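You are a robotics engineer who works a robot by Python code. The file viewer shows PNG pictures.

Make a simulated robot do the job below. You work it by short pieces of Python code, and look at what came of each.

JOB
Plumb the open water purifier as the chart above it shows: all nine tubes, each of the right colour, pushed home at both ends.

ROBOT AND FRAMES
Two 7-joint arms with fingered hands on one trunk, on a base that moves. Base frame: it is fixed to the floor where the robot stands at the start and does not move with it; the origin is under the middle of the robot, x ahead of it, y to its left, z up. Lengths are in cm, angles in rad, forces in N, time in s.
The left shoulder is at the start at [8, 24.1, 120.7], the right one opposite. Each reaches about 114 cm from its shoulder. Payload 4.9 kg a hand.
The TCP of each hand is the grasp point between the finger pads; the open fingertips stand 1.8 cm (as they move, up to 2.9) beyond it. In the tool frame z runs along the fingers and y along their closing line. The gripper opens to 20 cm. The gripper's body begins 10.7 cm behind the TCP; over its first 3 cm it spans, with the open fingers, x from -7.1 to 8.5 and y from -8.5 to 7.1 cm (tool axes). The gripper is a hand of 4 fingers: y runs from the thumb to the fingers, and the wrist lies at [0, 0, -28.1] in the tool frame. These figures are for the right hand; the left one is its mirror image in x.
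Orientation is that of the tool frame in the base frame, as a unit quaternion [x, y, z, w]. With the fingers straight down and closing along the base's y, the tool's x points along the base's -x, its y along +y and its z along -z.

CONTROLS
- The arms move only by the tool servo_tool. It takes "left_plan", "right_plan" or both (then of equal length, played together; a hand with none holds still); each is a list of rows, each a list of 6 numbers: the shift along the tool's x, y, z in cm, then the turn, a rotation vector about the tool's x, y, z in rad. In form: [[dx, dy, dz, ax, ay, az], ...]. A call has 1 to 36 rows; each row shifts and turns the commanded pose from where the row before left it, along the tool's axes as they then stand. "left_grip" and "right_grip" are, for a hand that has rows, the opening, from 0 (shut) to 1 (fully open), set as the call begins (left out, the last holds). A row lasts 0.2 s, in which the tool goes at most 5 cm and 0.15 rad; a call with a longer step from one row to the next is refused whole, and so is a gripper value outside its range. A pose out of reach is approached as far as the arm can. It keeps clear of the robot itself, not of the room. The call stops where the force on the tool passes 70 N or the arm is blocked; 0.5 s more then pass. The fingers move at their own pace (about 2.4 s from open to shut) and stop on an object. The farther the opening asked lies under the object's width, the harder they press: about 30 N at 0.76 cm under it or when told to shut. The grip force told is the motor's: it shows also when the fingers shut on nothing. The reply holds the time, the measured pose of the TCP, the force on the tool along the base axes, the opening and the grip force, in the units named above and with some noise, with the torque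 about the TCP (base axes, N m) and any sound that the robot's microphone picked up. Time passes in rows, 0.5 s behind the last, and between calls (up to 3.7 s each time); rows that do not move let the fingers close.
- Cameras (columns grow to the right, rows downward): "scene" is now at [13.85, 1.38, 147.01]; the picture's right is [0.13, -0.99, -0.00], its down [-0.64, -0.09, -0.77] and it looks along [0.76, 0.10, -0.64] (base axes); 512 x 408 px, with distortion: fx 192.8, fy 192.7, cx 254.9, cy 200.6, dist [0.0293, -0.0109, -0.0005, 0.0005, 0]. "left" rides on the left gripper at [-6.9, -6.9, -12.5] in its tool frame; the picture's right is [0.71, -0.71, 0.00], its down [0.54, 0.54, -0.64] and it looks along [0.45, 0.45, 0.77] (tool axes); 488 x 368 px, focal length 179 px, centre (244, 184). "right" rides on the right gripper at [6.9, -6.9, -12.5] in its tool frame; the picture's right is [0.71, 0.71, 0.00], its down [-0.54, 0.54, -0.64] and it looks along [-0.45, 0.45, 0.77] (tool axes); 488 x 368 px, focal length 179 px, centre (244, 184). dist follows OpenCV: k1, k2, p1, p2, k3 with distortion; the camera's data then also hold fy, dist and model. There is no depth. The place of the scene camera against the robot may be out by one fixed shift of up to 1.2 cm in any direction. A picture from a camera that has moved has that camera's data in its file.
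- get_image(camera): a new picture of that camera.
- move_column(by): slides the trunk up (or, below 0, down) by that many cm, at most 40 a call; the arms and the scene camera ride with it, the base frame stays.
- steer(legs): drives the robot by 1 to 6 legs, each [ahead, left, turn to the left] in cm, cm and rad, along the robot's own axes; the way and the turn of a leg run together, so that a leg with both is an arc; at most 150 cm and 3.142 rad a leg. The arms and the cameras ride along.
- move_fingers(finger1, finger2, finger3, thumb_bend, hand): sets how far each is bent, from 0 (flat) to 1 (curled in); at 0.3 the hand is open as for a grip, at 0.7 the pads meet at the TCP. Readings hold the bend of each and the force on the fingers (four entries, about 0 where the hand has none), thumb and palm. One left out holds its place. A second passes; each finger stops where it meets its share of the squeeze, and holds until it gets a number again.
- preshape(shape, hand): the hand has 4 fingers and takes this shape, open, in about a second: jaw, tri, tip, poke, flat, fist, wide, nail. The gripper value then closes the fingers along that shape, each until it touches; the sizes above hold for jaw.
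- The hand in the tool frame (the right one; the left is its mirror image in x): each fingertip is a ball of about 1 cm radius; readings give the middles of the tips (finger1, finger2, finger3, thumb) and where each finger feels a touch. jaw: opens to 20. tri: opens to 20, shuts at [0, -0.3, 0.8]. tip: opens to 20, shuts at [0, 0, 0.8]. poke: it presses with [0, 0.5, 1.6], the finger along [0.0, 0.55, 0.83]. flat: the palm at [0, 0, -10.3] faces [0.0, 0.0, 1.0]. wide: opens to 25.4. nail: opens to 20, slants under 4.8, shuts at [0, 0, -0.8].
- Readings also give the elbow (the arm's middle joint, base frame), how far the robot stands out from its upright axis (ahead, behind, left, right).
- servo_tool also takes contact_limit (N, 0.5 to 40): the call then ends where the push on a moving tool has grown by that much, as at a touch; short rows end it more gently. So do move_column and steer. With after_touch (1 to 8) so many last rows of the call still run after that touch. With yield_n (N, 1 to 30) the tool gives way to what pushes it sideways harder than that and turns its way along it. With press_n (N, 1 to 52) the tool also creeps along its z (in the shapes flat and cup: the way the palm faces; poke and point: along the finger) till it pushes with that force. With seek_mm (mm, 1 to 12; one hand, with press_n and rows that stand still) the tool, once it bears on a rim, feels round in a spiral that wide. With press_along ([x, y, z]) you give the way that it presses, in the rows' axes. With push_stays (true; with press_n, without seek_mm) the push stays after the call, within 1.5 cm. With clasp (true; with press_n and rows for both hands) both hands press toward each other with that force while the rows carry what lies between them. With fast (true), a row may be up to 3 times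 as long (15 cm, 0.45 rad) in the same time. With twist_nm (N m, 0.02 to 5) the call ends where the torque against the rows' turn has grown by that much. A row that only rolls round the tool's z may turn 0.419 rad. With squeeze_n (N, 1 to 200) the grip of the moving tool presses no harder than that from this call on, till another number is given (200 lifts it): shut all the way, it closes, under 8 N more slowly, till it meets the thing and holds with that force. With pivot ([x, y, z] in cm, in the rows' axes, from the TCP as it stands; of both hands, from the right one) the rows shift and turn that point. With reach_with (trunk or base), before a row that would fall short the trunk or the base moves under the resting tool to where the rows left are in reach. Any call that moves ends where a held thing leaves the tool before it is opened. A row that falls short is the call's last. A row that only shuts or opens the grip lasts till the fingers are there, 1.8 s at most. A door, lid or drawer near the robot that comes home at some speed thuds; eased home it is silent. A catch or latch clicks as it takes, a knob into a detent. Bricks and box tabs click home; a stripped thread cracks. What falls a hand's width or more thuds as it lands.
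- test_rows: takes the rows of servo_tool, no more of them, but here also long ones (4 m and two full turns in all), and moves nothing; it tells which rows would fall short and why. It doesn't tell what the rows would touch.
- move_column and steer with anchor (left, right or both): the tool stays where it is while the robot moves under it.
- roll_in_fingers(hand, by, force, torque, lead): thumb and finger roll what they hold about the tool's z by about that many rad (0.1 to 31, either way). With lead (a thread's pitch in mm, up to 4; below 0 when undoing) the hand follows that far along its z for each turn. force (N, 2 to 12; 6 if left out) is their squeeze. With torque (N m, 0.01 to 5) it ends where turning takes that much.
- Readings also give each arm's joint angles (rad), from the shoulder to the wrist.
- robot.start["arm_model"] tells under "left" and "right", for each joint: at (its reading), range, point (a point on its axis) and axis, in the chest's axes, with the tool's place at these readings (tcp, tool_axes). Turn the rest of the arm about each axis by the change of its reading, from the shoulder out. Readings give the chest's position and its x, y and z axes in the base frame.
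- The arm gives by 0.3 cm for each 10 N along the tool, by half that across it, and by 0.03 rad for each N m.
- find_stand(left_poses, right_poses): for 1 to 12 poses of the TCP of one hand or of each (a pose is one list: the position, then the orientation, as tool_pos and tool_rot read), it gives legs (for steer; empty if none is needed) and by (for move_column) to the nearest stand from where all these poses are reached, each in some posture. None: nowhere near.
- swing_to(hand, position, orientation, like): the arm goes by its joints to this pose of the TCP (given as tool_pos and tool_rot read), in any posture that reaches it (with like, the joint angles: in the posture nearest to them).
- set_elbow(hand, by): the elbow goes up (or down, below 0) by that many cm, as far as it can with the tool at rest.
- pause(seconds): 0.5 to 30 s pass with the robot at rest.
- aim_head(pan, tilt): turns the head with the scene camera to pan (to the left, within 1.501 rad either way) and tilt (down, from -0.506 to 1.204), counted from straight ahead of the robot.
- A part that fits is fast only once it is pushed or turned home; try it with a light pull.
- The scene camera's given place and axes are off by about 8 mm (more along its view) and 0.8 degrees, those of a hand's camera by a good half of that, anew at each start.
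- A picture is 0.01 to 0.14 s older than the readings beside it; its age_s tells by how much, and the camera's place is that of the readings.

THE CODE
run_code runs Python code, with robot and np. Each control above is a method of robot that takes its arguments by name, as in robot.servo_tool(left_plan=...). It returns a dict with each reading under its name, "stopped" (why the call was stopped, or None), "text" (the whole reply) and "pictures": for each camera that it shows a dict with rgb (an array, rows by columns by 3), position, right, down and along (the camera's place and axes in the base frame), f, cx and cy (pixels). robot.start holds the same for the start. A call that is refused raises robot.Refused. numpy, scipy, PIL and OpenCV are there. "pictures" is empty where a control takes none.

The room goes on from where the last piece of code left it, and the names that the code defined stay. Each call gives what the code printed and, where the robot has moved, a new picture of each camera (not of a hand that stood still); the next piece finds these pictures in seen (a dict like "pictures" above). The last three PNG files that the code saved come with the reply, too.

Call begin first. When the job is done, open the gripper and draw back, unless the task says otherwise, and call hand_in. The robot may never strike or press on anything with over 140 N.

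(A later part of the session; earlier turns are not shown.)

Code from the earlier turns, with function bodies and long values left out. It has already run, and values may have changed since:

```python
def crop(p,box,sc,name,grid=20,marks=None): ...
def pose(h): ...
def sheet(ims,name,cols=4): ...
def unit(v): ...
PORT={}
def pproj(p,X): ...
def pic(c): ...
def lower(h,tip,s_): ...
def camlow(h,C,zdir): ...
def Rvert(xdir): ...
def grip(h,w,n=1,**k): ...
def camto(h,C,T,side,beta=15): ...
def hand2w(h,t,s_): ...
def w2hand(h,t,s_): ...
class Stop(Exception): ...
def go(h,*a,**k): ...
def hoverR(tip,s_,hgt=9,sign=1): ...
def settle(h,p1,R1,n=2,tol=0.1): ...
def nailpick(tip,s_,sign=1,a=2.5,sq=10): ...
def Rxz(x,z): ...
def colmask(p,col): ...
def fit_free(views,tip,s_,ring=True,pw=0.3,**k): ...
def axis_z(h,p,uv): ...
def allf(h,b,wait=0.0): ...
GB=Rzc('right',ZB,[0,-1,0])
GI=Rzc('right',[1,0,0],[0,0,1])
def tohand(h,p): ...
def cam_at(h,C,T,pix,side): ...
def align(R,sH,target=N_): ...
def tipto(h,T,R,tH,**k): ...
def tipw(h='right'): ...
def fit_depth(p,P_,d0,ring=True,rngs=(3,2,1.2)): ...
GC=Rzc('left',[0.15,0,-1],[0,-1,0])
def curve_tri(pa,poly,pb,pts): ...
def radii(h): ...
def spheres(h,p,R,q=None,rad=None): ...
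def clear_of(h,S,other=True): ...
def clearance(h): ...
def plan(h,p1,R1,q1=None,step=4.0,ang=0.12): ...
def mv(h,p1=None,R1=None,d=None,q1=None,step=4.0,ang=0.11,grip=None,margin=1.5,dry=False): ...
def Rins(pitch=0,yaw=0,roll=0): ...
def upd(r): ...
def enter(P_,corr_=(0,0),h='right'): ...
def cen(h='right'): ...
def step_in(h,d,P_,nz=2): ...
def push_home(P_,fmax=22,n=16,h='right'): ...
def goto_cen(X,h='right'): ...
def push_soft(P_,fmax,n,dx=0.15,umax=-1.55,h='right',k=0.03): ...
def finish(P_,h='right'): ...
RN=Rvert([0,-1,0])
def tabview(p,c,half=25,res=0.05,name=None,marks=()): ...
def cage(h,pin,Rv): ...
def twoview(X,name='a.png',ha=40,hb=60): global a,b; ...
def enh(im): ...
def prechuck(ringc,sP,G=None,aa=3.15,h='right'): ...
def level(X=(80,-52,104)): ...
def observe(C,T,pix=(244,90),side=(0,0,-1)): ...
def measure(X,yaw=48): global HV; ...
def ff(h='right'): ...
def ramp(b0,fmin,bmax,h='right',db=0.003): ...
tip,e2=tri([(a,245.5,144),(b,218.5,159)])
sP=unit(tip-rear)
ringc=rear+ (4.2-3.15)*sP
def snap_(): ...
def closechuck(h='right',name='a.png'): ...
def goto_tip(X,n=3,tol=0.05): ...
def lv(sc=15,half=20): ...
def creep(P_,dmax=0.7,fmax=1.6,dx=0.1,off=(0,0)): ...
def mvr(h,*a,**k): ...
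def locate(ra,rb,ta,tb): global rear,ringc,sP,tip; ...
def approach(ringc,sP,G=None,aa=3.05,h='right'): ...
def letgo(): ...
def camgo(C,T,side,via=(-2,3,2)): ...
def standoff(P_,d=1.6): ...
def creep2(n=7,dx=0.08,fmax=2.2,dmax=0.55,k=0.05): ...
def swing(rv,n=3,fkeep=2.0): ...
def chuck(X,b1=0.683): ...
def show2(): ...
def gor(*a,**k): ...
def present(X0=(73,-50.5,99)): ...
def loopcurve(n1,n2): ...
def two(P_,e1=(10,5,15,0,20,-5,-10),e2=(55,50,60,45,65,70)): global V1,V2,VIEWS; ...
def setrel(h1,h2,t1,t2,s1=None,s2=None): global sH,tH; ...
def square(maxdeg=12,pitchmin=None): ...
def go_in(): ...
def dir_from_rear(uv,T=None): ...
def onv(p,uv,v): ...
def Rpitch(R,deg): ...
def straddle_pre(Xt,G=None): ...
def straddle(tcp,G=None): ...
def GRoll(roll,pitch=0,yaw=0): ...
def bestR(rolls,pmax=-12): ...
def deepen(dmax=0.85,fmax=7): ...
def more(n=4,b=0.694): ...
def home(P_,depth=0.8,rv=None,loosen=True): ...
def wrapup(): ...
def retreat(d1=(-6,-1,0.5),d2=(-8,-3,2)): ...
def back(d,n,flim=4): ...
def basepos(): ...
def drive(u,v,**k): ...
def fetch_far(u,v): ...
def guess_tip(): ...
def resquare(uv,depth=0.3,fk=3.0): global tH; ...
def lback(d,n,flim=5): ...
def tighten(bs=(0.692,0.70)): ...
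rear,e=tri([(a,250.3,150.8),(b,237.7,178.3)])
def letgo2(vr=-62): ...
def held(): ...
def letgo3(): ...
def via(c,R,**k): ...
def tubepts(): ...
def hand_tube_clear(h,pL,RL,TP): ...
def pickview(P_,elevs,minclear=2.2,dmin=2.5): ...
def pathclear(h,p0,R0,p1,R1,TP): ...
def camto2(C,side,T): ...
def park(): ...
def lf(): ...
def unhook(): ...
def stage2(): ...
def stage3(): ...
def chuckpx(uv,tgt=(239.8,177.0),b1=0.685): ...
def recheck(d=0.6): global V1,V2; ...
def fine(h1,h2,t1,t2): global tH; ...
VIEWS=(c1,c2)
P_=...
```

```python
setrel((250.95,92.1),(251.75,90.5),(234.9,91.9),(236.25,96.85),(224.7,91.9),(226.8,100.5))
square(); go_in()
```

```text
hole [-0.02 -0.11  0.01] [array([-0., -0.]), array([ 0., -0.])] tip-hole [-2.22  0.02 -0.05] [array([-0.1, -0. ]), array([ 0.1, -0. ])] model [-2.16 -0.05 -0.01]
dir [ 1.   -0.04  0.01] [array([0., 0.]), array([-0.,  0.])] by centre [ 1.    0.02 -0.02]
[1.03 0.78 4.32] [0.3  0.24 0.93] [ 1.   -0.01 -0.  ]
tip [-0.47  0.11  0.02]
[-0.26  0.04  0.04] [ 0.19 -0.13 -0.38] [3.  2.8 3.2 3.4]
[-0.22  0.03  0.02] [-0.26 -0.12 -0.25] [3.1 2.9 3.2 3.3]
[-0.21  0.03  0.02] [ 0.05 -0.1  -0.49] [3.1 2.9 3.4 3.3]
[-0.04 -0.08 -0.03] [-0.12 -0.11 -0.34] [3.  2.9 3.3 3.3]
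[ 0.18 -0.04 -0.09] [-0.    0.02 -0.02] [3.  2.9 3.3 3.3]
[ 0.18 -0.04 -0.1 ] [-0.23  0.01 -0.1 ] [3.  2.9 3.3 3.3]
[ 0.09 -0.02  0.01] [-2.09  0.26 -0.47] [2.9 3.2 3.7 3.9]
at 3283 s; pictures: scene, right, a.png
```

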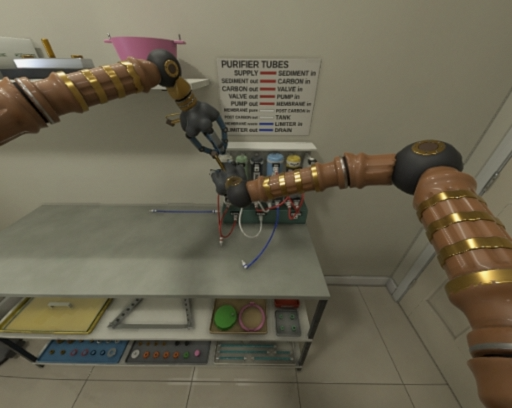

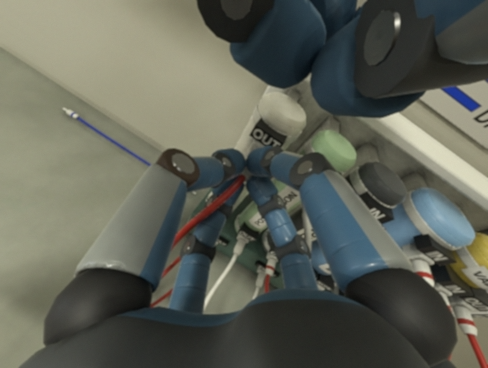

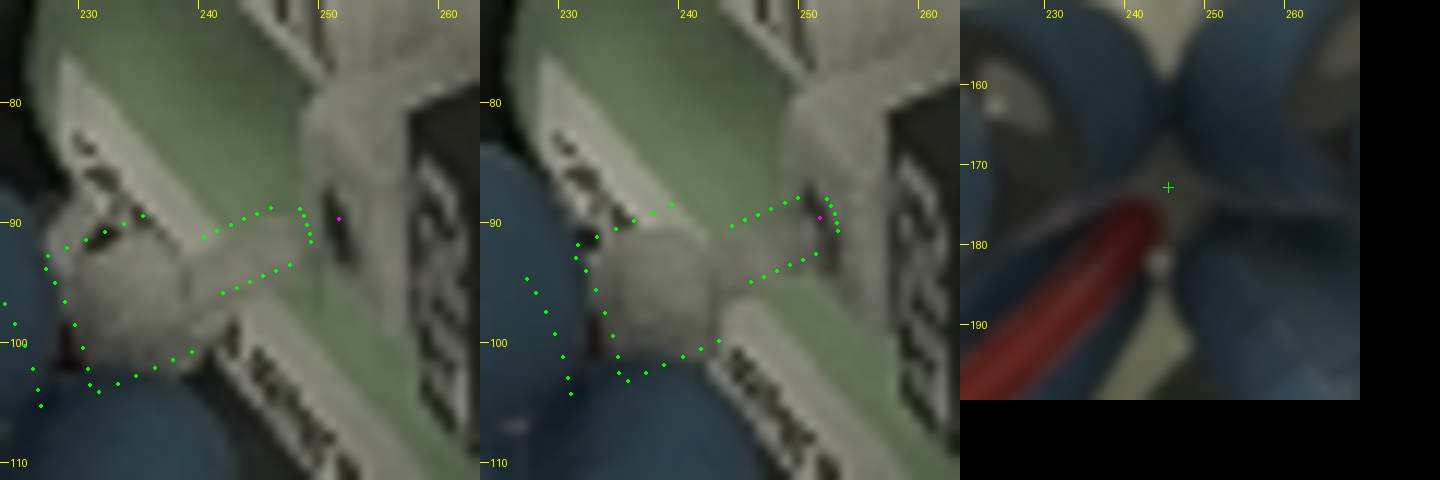

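```python
step_in('right',[-0.3,0.12,-0.06],P_,3); upd(robot.pause(seconds=0.5))
V2=pic('left'); V1=camto2(*VIEWS[0],P_+[-1,0,0]); show2(); print(tipw()-P_)
```

```text
[-3.81  0.09  0.07] [-0.24 -0.06 -0.22] [3.0, 3.0, 3.4, 3.5]
[0.68, 0.68, 0.68, 0.67] [[1.35, 0.08, 0.77], [-0.06, 1.52, 0.78], [-1.46, 0.06, 0.81], [-0.02, -1.5, 0.7]] [3.1, 3.0, 3.4, 0.0, 3.5, 0.1] 0.57 {'right_touch': [[0.64, 0.12, 0.88], [-0.14, 0.68, 0.94], [-0.83, -0.15, 0.78], [-0.14, -0.65, 0.85]]}
[-0.1   0.2   0.01]
at 3287 s; pictures: scene, left, a.png
```

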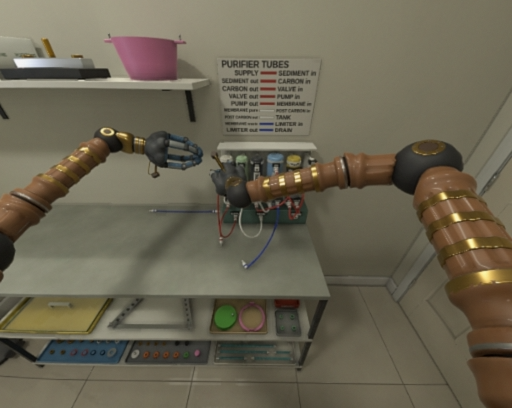

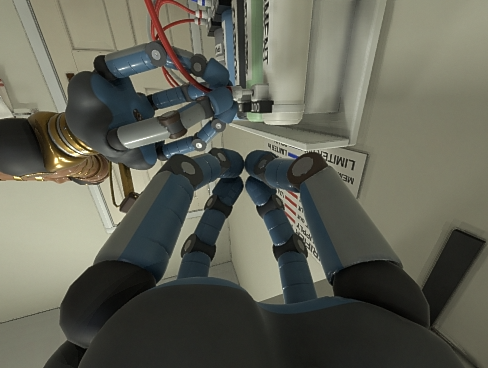

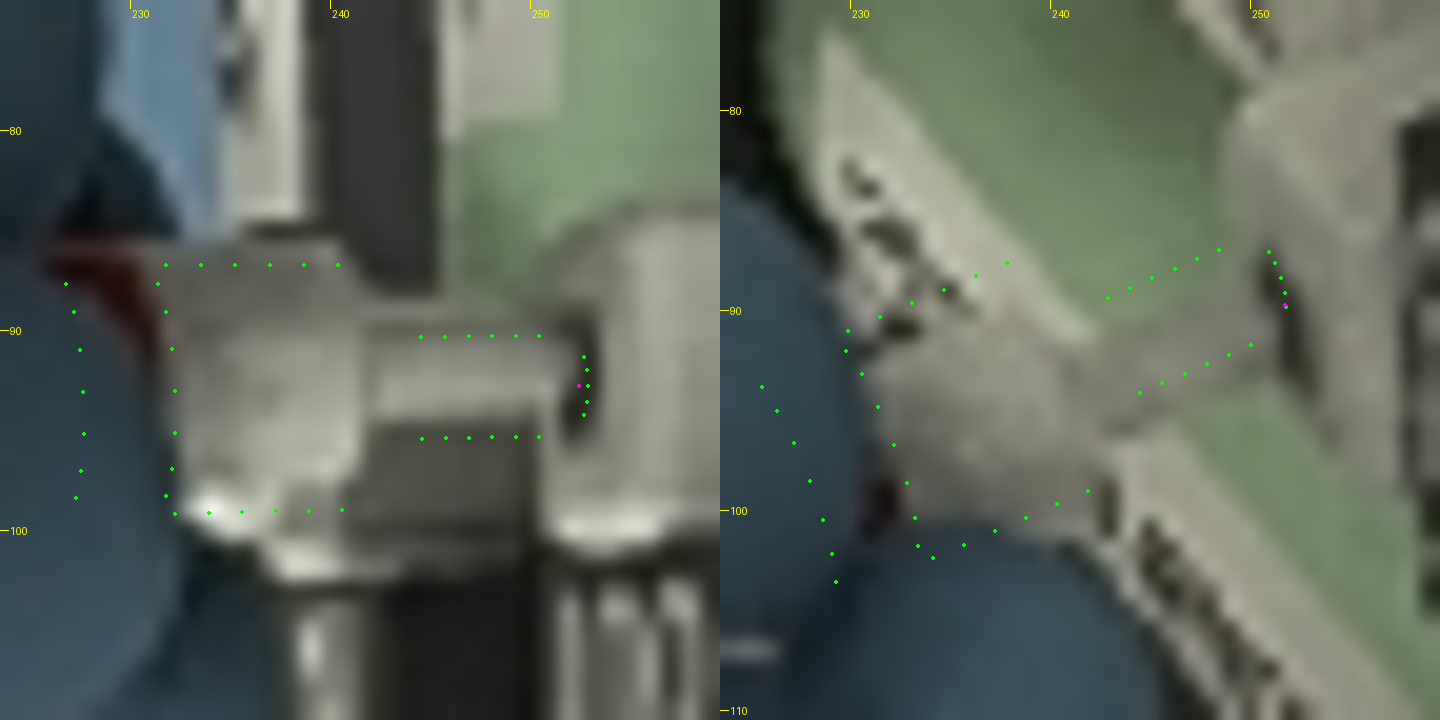

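```python
step_in('right',[0,0.05,0.08],P_,3); p,R=pose('right'); tH=R.T@(P_+[-0.15,0,0]-p)
d,F=creep2(10,dx=0.09,fmax=1.7,dmax=0.5); sheet([lv(sc=12),snap_()],'a.png',2)
```

```text
[-3.82  0.1   0.06] [-0.04 -0.12 -0.03] [3.1, 3.0, 3.4, 3.4]
[-0.12  0.02 -0.02] [ 0.14  0.06 -0.22] [3.1 3.  3.4 3.4]
[ 0.05 -0.06 -0.17] [-0.52 -0.22 -0.45] [3.1 3.  3.3 3.5]
[ 0.17 -0.1  -0.06] [-0.26 -0.58 -0.14] [3.1 3.  3.4 3.5]
[ 0.19 -0.22  0.04] [-0.35  0.17 -0.17] [3.4 2.8 3.3 3.7]
[ 0.27 -0.17 -0.05] [-0.67  0.35  0.24] [3.5 2.6 3.3 3.9]
[ 0.33 -0.16  0.08] [-1.01 -0.19  0.02] [2.9 2.9 3.2 3.7]
[ 0.54 -0.19  0.  ] [-2.01  0.01 -0.17] [3.2 3.  3.5 4.1]
at 3295 s; pictures: scene, right, a.png
```

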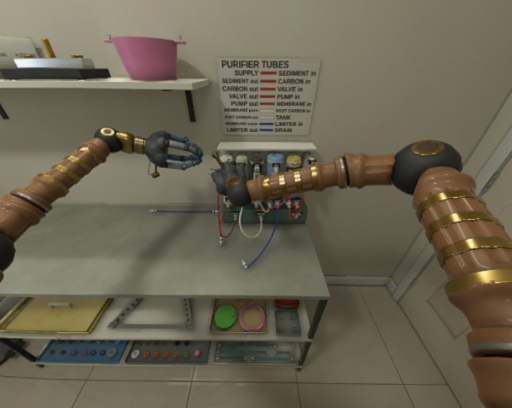

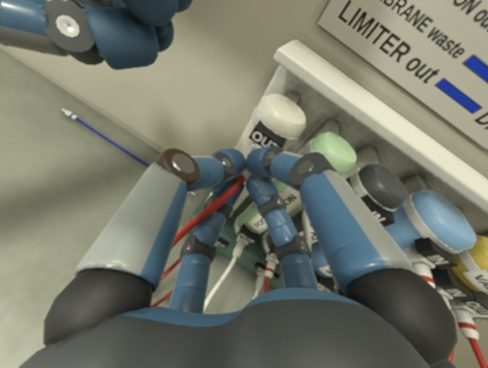

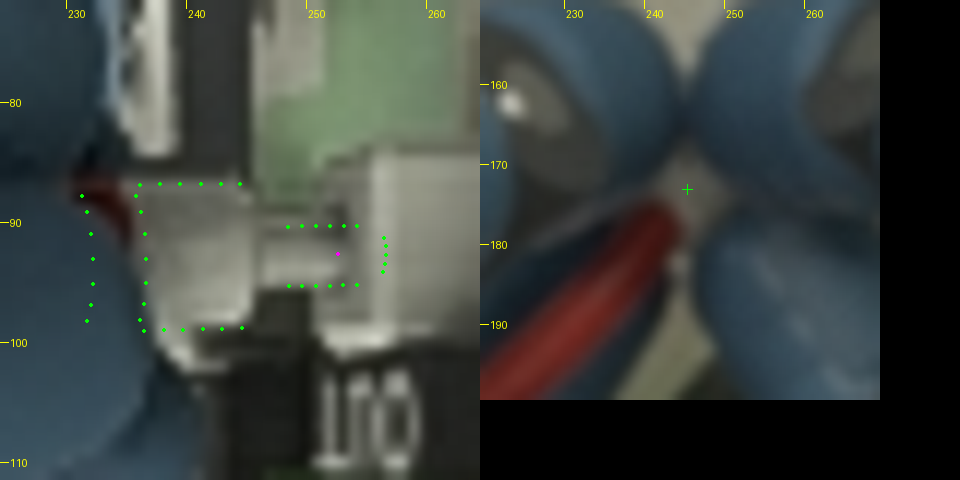

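```python
stage2()
```

```text
[ 0.59 -0.19  0.  ] [-2.72  0.04 -0.01] [3.3 3.2 3.7 4.1]
[ 0.5  -0.13  0.01] [-4.03 -0.18  0.51] [3.8 3.4 3.6 4.4]
0.692 [1.9 2.6 2.7 3.3] [1.36 1.64 1.6  1.31] [0.15 0.11 0.47] [ 0.63 -0.01 -0.13]
0.7 [ 8.8 14.6 11.1 14.2] [1.25 1.61 1.55 1.  ] [-4.34 -0.75  1.71] [ 0.61 -0.06 -0.02]
[ 0.63 -0.06  0.02] [-4.95 -0.66  1.31] [ 8.4 14.8 11.5 14.1]
[ 0.61 -0.19  0.07] [-7.16 -1.59  0.64] [ 8.2 15.  11.9 14.6]
[ 0.63 -0.19  0.08] [-9.03 -0.77  0.77] [ 8.1 14.8 12.2 15.5]
[] [-3.04 -0.09  0.15]
at 3302 s; pictures: scene, right, a.png
```

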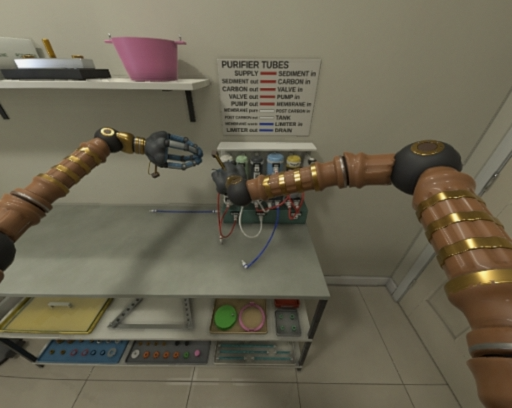

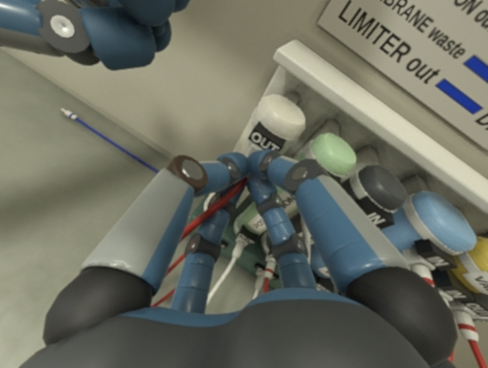

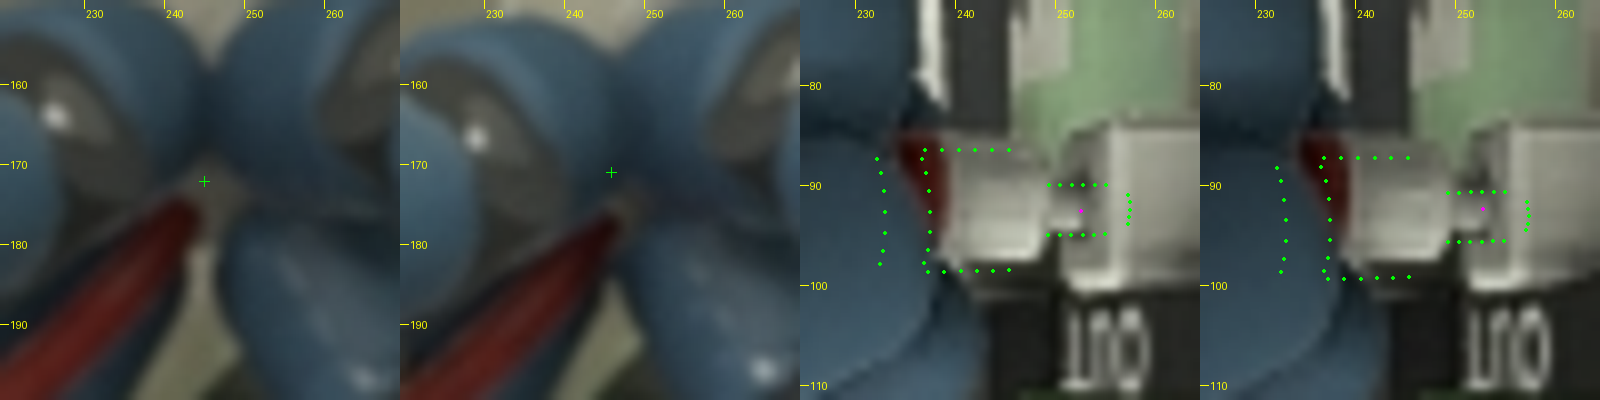

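```python
stage3()
```

```text
[-3.01 -0.1   0.17] [-11.01  -0.83   0.8 ] [8.0, 15.0, 12.5, 16.2]
[-3.06  0.12  0.23] [-14.39  -1.21   0.76] [8.2, 15.5, 12.8, 17.4]
[-2.94  0.09  0.26] [-14.63  -1.36   1.21] [7.9, 15.6, 12.8, 17.9]
[-2.63  0.12  0.33] [-14.48  -0.15   1.2 ] [7.4, 14.3, 12.7, 18.5]
heard snap
[-2.37  0.12  0.19] [-11.95  -0.12   0.45] [7.3, 14.1, 12.8, 17.8]
['snap']
[-2.37  0.12  0.2 ] [-12.51   0.02   0.39] [7.4, 14.3, 12.7, 18.2]
[-2.33  0.13  0.23] [-16.83  -0.4    0.56] [7.7, 15.0, 13.3, 19.2]
[-2.35  0.13  0.23] [-11.81   0.51   0.93] [7.4, 14.3, 12.7, 18.0]
[-2.38  0.12  0.23] [-4.61  1.38  0.73] [6.8, 13.2, 11.8, 16.9]
[-2.4   0.09  0.22] [-1.83  2.31  0.8 ] [6.6, 12.7, 11.3, 16.4]
[-2.46 -0.1   0.27] [0.41 2.77 0.79] [6.5, 12.1, 11.2, 15.9]
[-2.54 -0.09  0.28] [4.06 3.56 0.83] [6.3, 10.8, 10.6, 14.7]
pull 4.056898304609351 moved -0.21040653553959032
held True
fit (np.float64(19.195062326830488), np.float64(1.4000000000000006))
True
at 3317 s; pictures: scene, right, a.png, b.png
```

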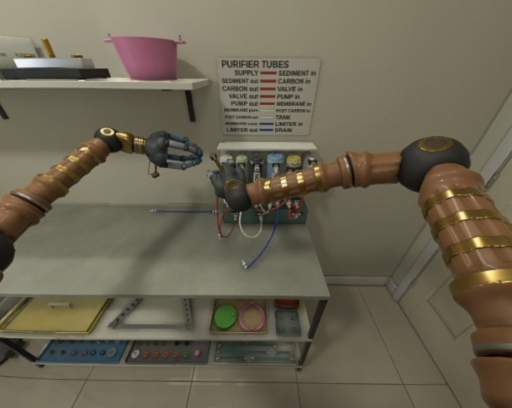

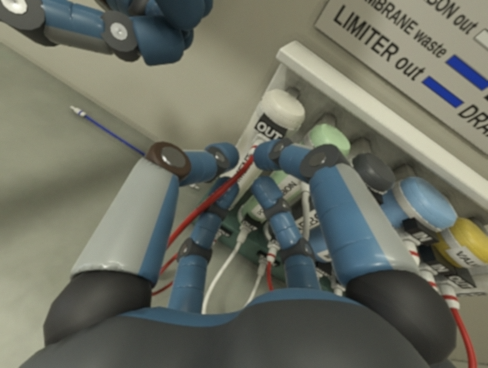

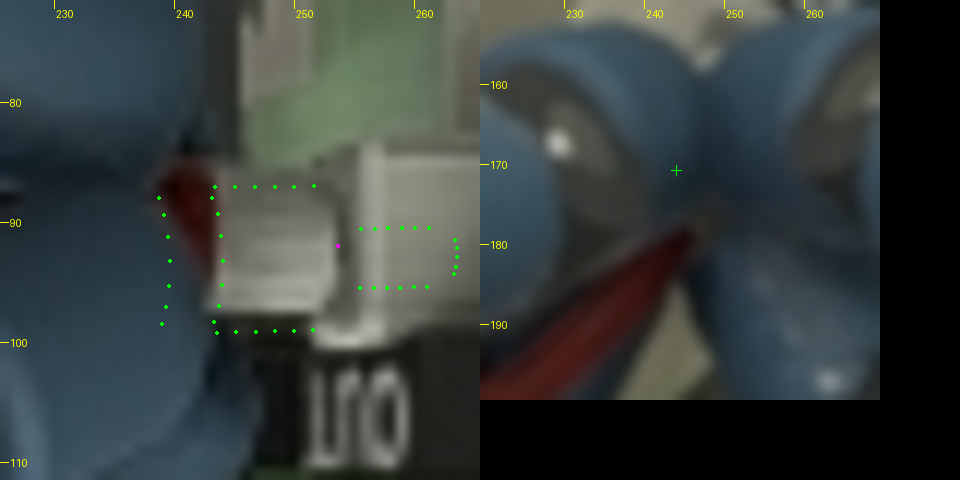

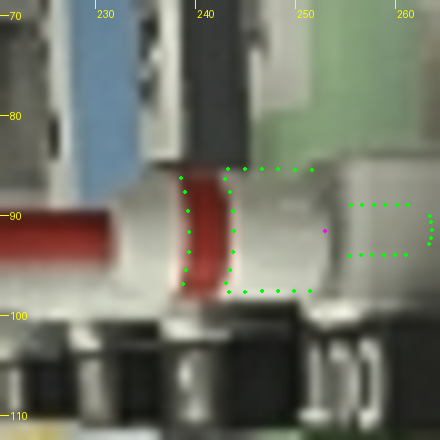

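```python
EXTRA=[]
lback([-5,4,0],2)
grip('right',4.5,3); back([-5,-2.5,1.5],5); back([-6,-4,1],4)
mvr('right',[72,-62,110],GI); mvr('right',[68,-72,102],GB); mvr('right',[66,-80,100],GB)
mvr('left',[76,-26,118],RN,step=3); pl=pic('left')
Xt=np.array([88.5,-42.3,108.2]); tcp=straddle_pre(Xt); pn=pic('left')
c=pproj(pl,Xt).astype(int); crop(pl,(c[0]-70,c[1]-60,c[0]+70,c[1]+60),6,'b.png',grid=10,marks=pproj(pl,Xt))
```

```text
[ 90.73 -30.43 120.28] [-0.38 -0.07 -0.14]
[ 88.11 -28.56 120.48] [-0.34  0.37 -0.06]
at 3355 s; pictures: scene, right, left, a.png, b.png
```

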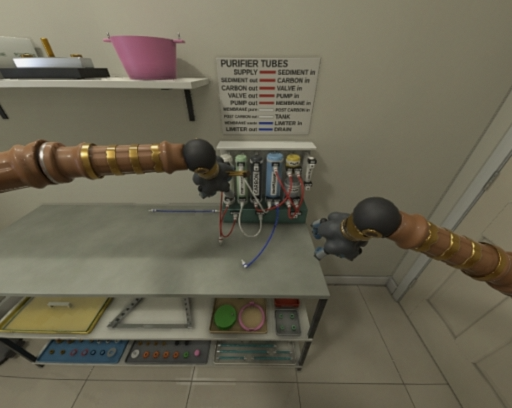

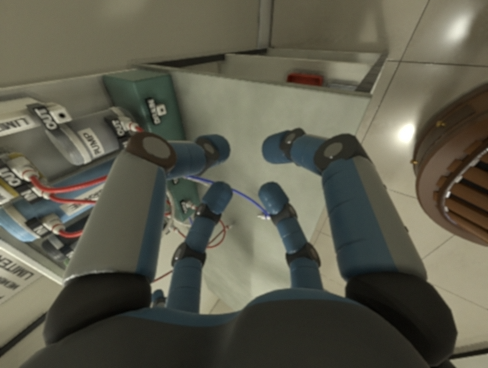

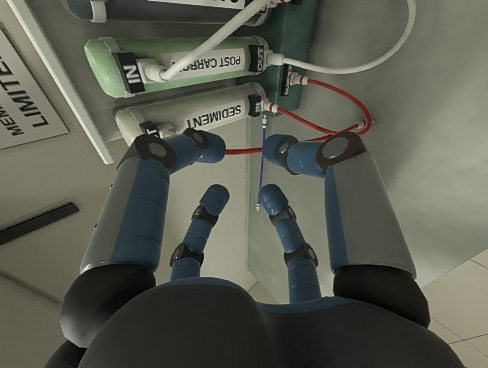

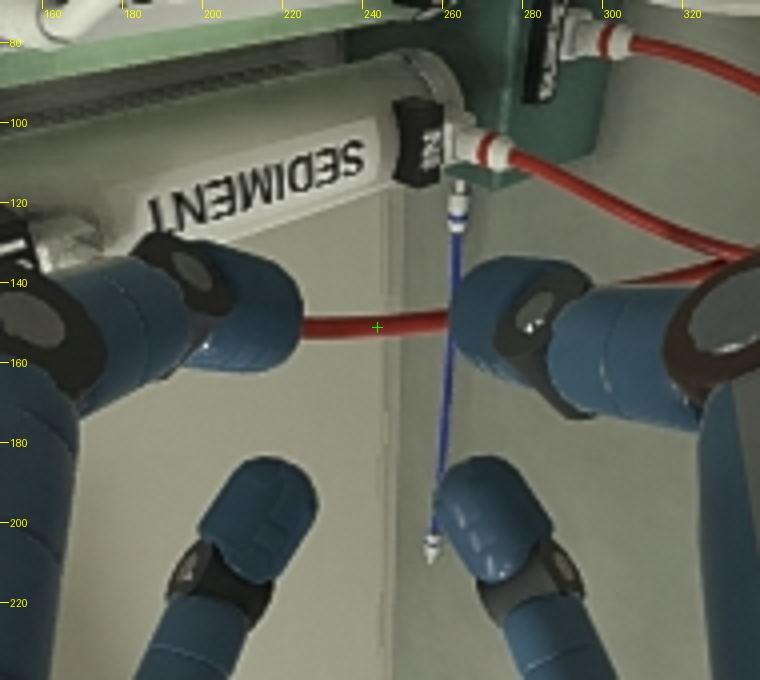

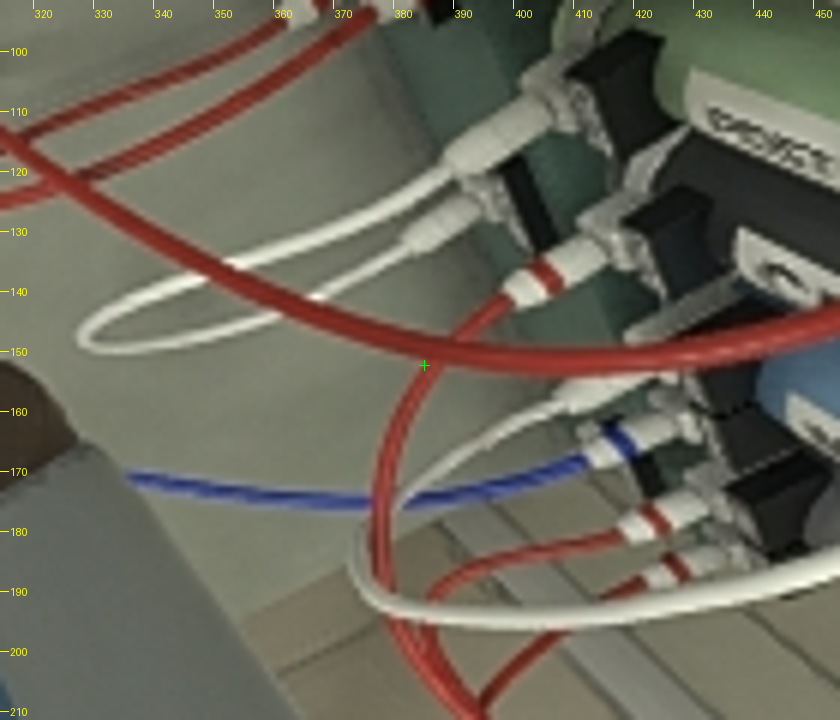

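```python
i0=straddle(tcp)
mvr('left',[85.5,-42.8,110],Rpitch(GC,-25),step=1); lf()
mvr('left',[82.5,-44,112],GC,step=1); F=lf()
if F[0]>1.5: mvr('left',d=[1,0,0],step=0.5); lf()
sheet([i0,crop(pic('left'),(150,70,340,240),3,None,grid=20)],'b.png',2)
mvr('right',[64,-60,97],GB,grip=12); mvr('right',[67,-46.5,95.5],GB); upd(robot.pause(seconds=1.5))
twoview([77,-44.5,93.5],ha=25,hb=35)
```

```text
[0.68, 0.69, 0.68, 0.69] [[-1.27, 0.05, 0.87], [-0.02, 1.29, 0.79], [1.27, 0.02, 0.84], [-0.03, -1.25, 0.78]] [0.0, 0.0, 0.0, 0.0, 0.0, 0.1] 0.36 {}
left [ 85.64 -43.01 110.2 ] [3.88 0.7  0.74]
left [ 82.43 -43.87 111.93] [3.21 0.72 0.08]
left [ 83.51 -43.84 111.93] [-0.51 -0.03 -0.16]
at 3374 s; pictures: scene, right, left, b.png, a.png
```

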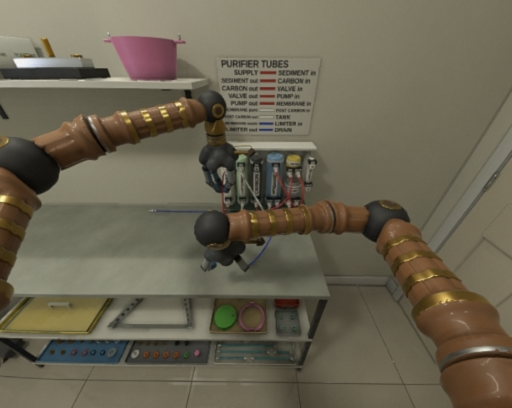

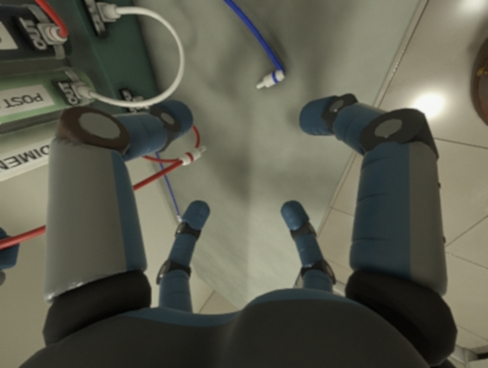

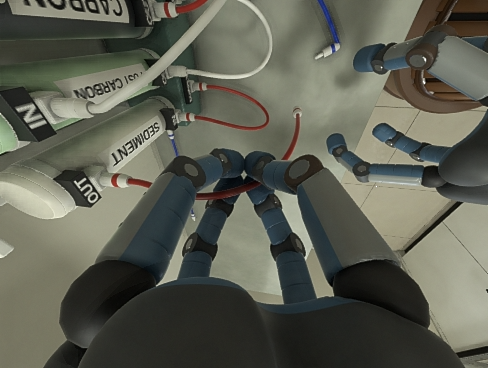

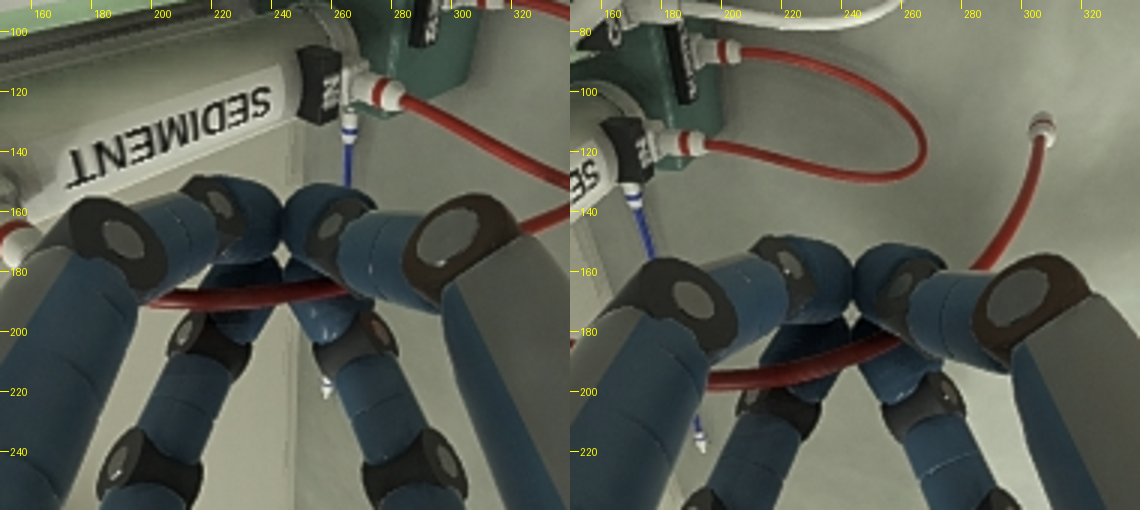

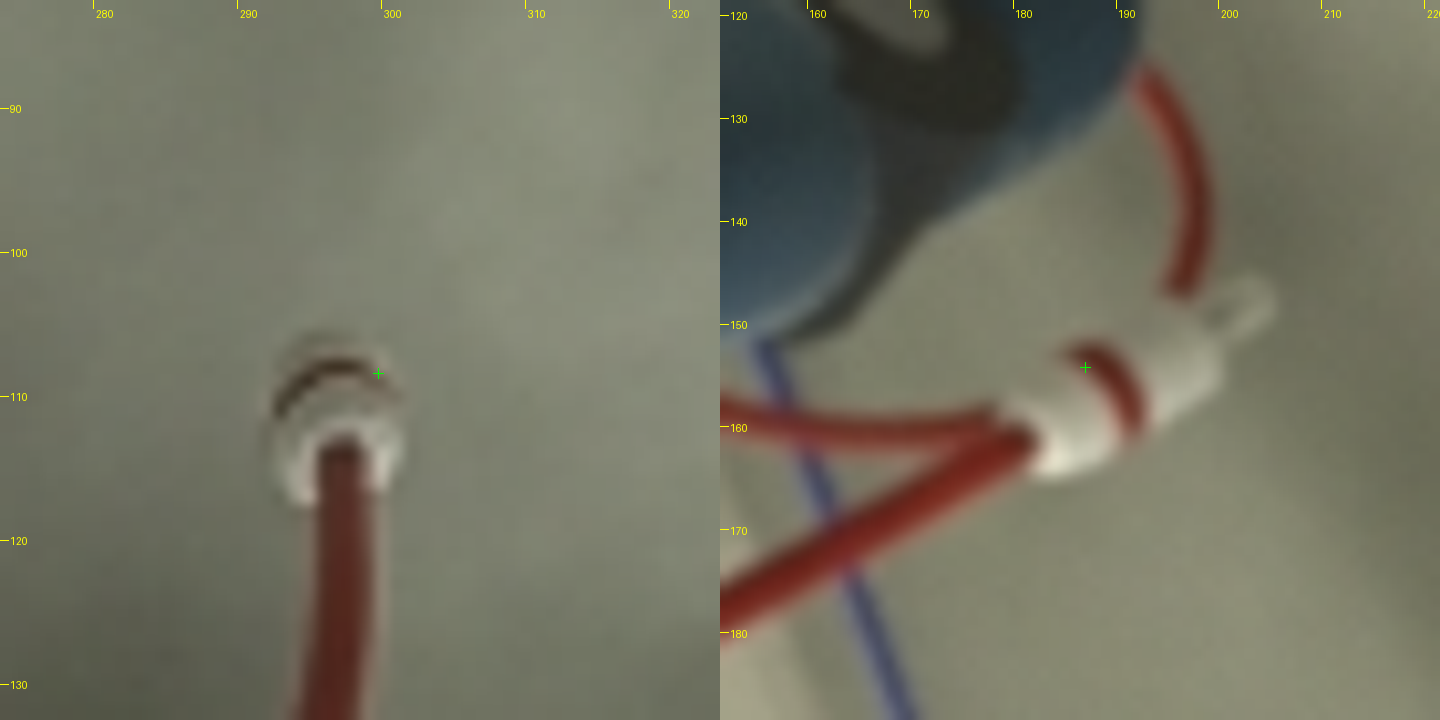

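```python
locate((297.2,114.3),(180.6,161.7),(296.0,106.8),(204.3,147.3))
tg=ringc-GB@np.array([0,0,0.85]); cl=clear_of('right',spheres('right',tg,GB)); print(cl, hand_tube_clear('right',tg,GB,tubepts()))
if abs(np.linalg.norm(rear-tip)-4.2)<0.5 and min(cl.values())>1: approach(ringc,sP,aa=3.42)
```

```text
[ 77.34 -43.83  94.46] [array([0.1, 0.3]), array([-0.1, -0.3])] [ 77.25 -43.79  90.14] [array([-0.1, -0.2]), array([0.1, 0.3])] 4.323349243749793
[-0.02  0.01 -1.  ] [ 77.32 -43.82  93.42]
{'table': np.float64(9.508602230761017), 'shelf': np.float64(34.07828925507912), 'pur': np.float64(15.119607861545365), 'wall': np.float64(32.41960786154536), 'hand': np.float64(7.528178412694614)} 3.7355019660975586
[ 77.38 -43.9   93.74]
at 3381 s; pictures: scene, right, b.png, a.png
```

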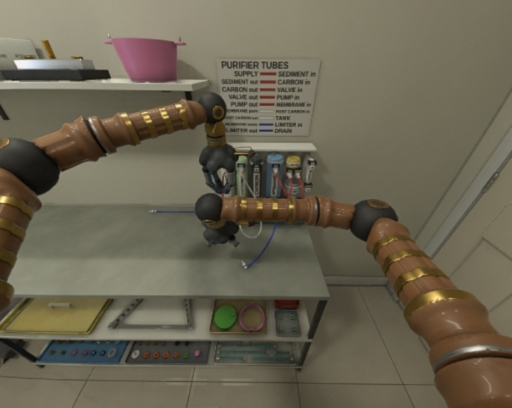

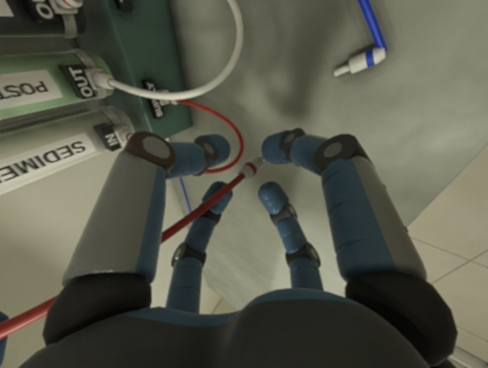

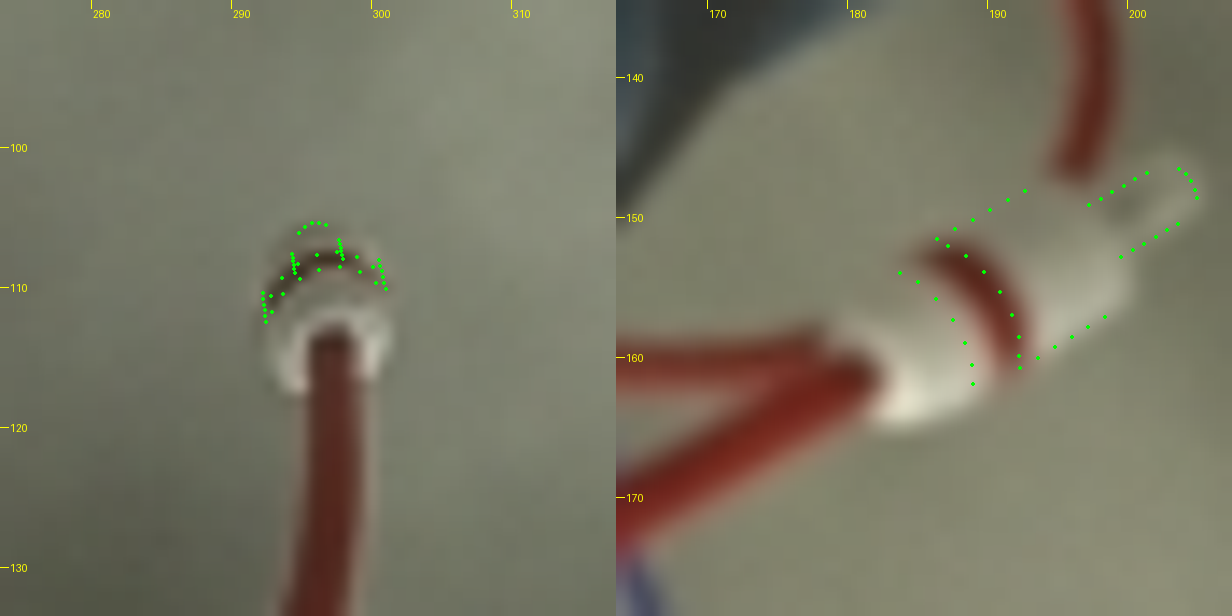

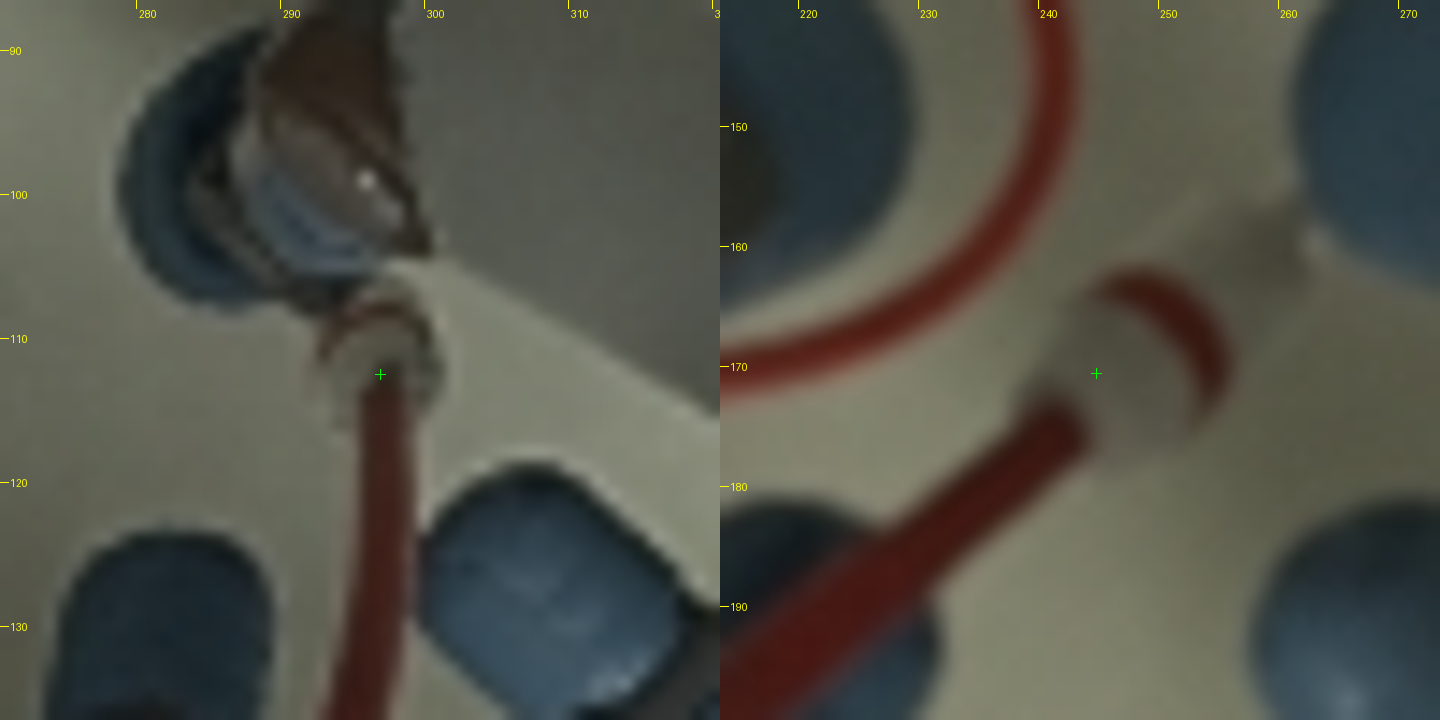

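```python
chuckpx((241.2,175.6))
if ff().min()>1.2:
    unhook(); mvr('left',[72,-22,122],RN,step=3)
    P_=np.array(PORT['c_in']); tH=np.array([1.15,0.9,4.3]); sH=unit(tH-np.array([0,0,.85])); GA_=bestR([-15])[0]
    ims=[via((76,-48,104),GB)]
    ims.append(via((78,-55,113),GRoll(50,35,5)))
    ims.append(via((84,-58,116),GRoll(0,15,15)))
    ims.append(via(P_+[-2.0,0,0]-GA_@(tH-np.array([0,0,.85])),GA_,margin=0.3)); print(tipw()-P_)
    sheet(ims,'b.png',4)
```

```text
shift [-0.06 -0.1  -0.14]
[2.6 3.4 3.3 3.3] [1.38 1.46 1.5  1.52] [[0.74, -0.04, 1.05], [0.01, 0.74, 1.04], [-0.7, -0.16, 0.84], [-0.11, -0.68, 0.95]]
[2.7 3.4 3.3 3.3] [1.38 1.46 1.5  1.52] [[0.76, 0.03, 1.11], [-0.07, 0.66, 0.97], [-0.67, -0.14, 0.85], [-0.15, -0.7, 0.89]]
[0.68, 0.68, 0.68, 0.68] [[1.37, -0.14, 0.77], [0.11, 1.46, 0.84], [-1.5, 0.05, 0.76], [0.03, -1.52, 0.85]] [2.6, 3.2, 3.3, 0.0, 3.1, 0.0] 0.48 {'right_touch': [[0.7, -0.03, 1.15], [0.04, 0.74, 1.09], [-0.65, -0.08, 0.76], [-0.08, -0.69, 0.93]]}
[0.68, 0.68, 0.68, 0.68] [[1.37, -0.14, 0.77], [0.11, 1.46, 0.84], [-1.5, 0.05, 0.76], [0.03, -1.52, 0.85]] [2.7, 3.1, 3.3, 0.0, 3.1, 0.0] 0.48 {'right_touch': [[0.66, -0.02, 1.06], [-0.01, 0.67, 0.96], [-0.75, -0.09, 0.89], [-0.14, -0.75, 0.92]]}
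-15 9.0 [ 0.92  0.36 -0.16] [ 1.  0. -0.]
[ 76.   -47.98 103.92] [-0.18 -0.3  -0.44] [2.5 3.  3.3 3.1] [1.38 1.46 1.5  1.52]
[ 78.1  -54.92 112.93] [-0.1  -0.24  0.26] [2.7 2.9 3.4 3.2] [1.38 1.46 1.5  1.52]
[ 83.77 -57.96 116.05] [ 0.06  0.23 -0.38] [2.7 2.9 3.4 3. ] [1.38 1.46 1.5  1.52]
[ 92.05 -56.48 112.67] [ 0.04 -0.29 -0.29] [2.7 2.9 3.4 3.1] [1.38 1.46 1.5  1.42]
[-2.   -0.14  0.13]
at 3414 s; pictures: scene, right, left, a.png, b.png
```

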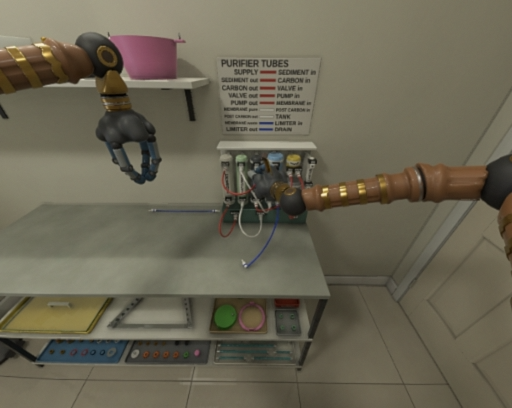

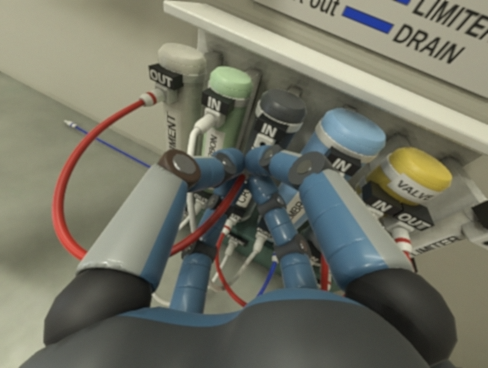

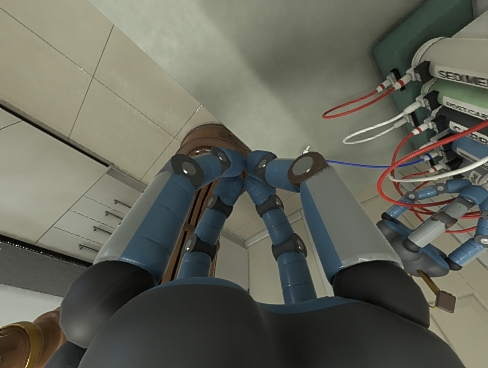

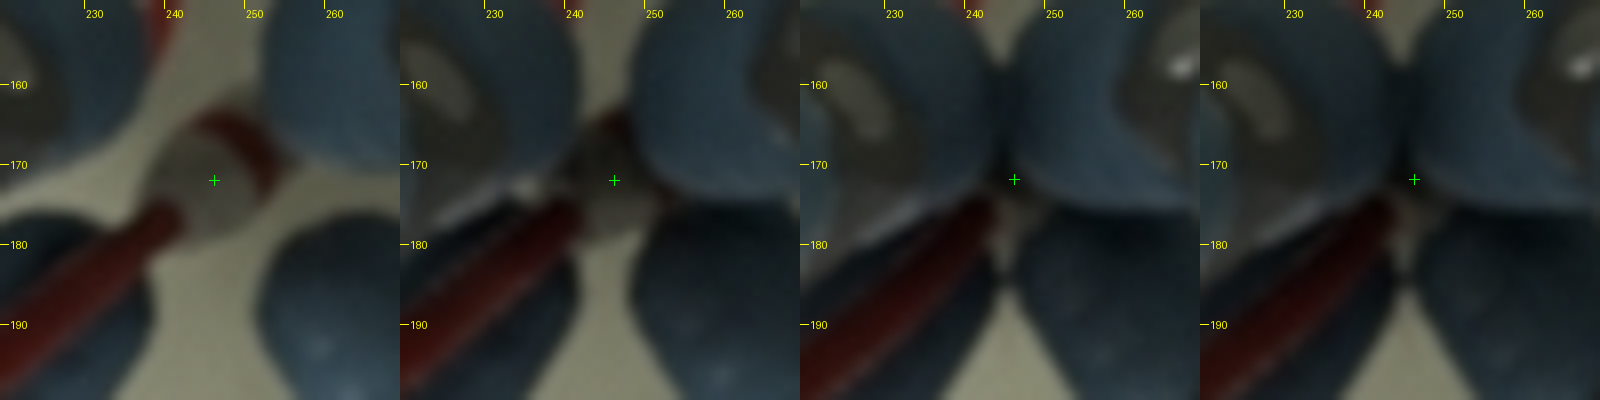

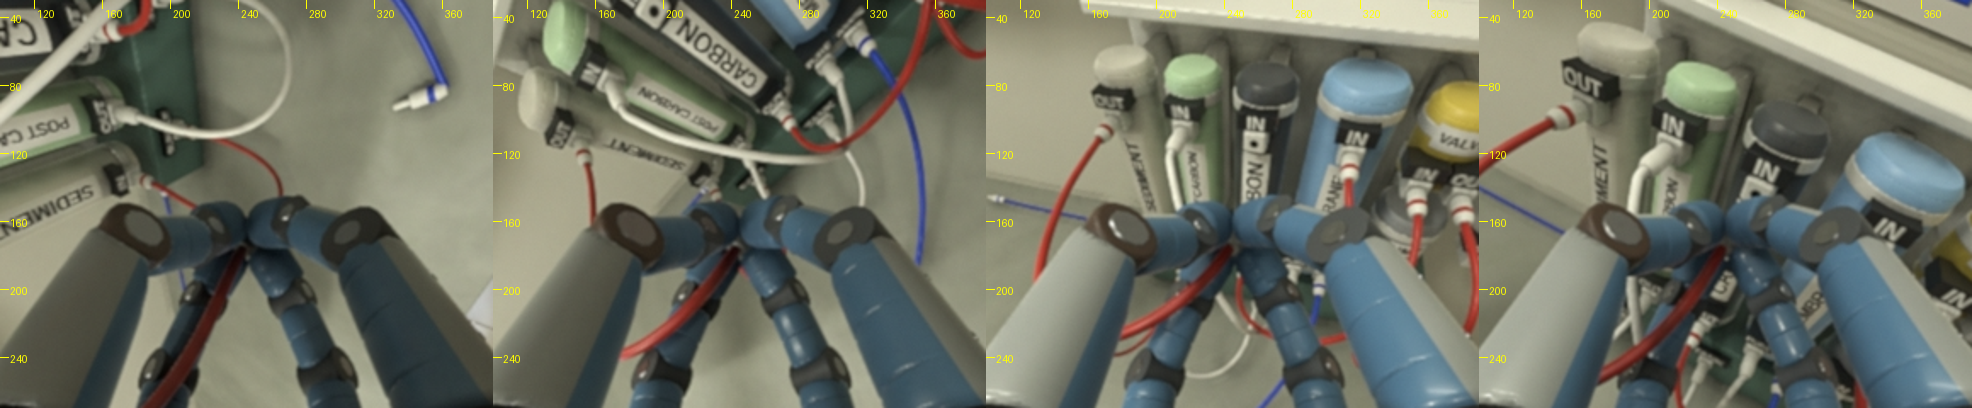

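```python
EXTRA=[loopcurve('sed_out','c_in')]
two(P_,e1=(28,25,32,35),e2=(70,72,66,75,62))
```

```text
view (28, 20, 26, 0, np.float64(1.8)) [ 93.29 -49.99 123.71]
view (70, 20, 26, 0, np.float64(1.8)) [ 93.29 -59.07 125.09]
[0.68, 0.68, 0.68, 0.68] [[1.37, -0.14, 0.77], [0.11, 1.46, 0.84], [-1.5, 0.05, 0.76], [-0.05, -1.42, 0.76]] [2.5, 2.8, 3.3, 0.0, 3.1, 0.1] 0.47 {'right_touch': [[0.7, -0.02, 0.98], [-0.01, 0.72, 1.07], [-0.69, 0.03, 0.84], [-0.12, -0.67, 0.84]]}
at 3421 s; pictures: scene, left, a.png
```

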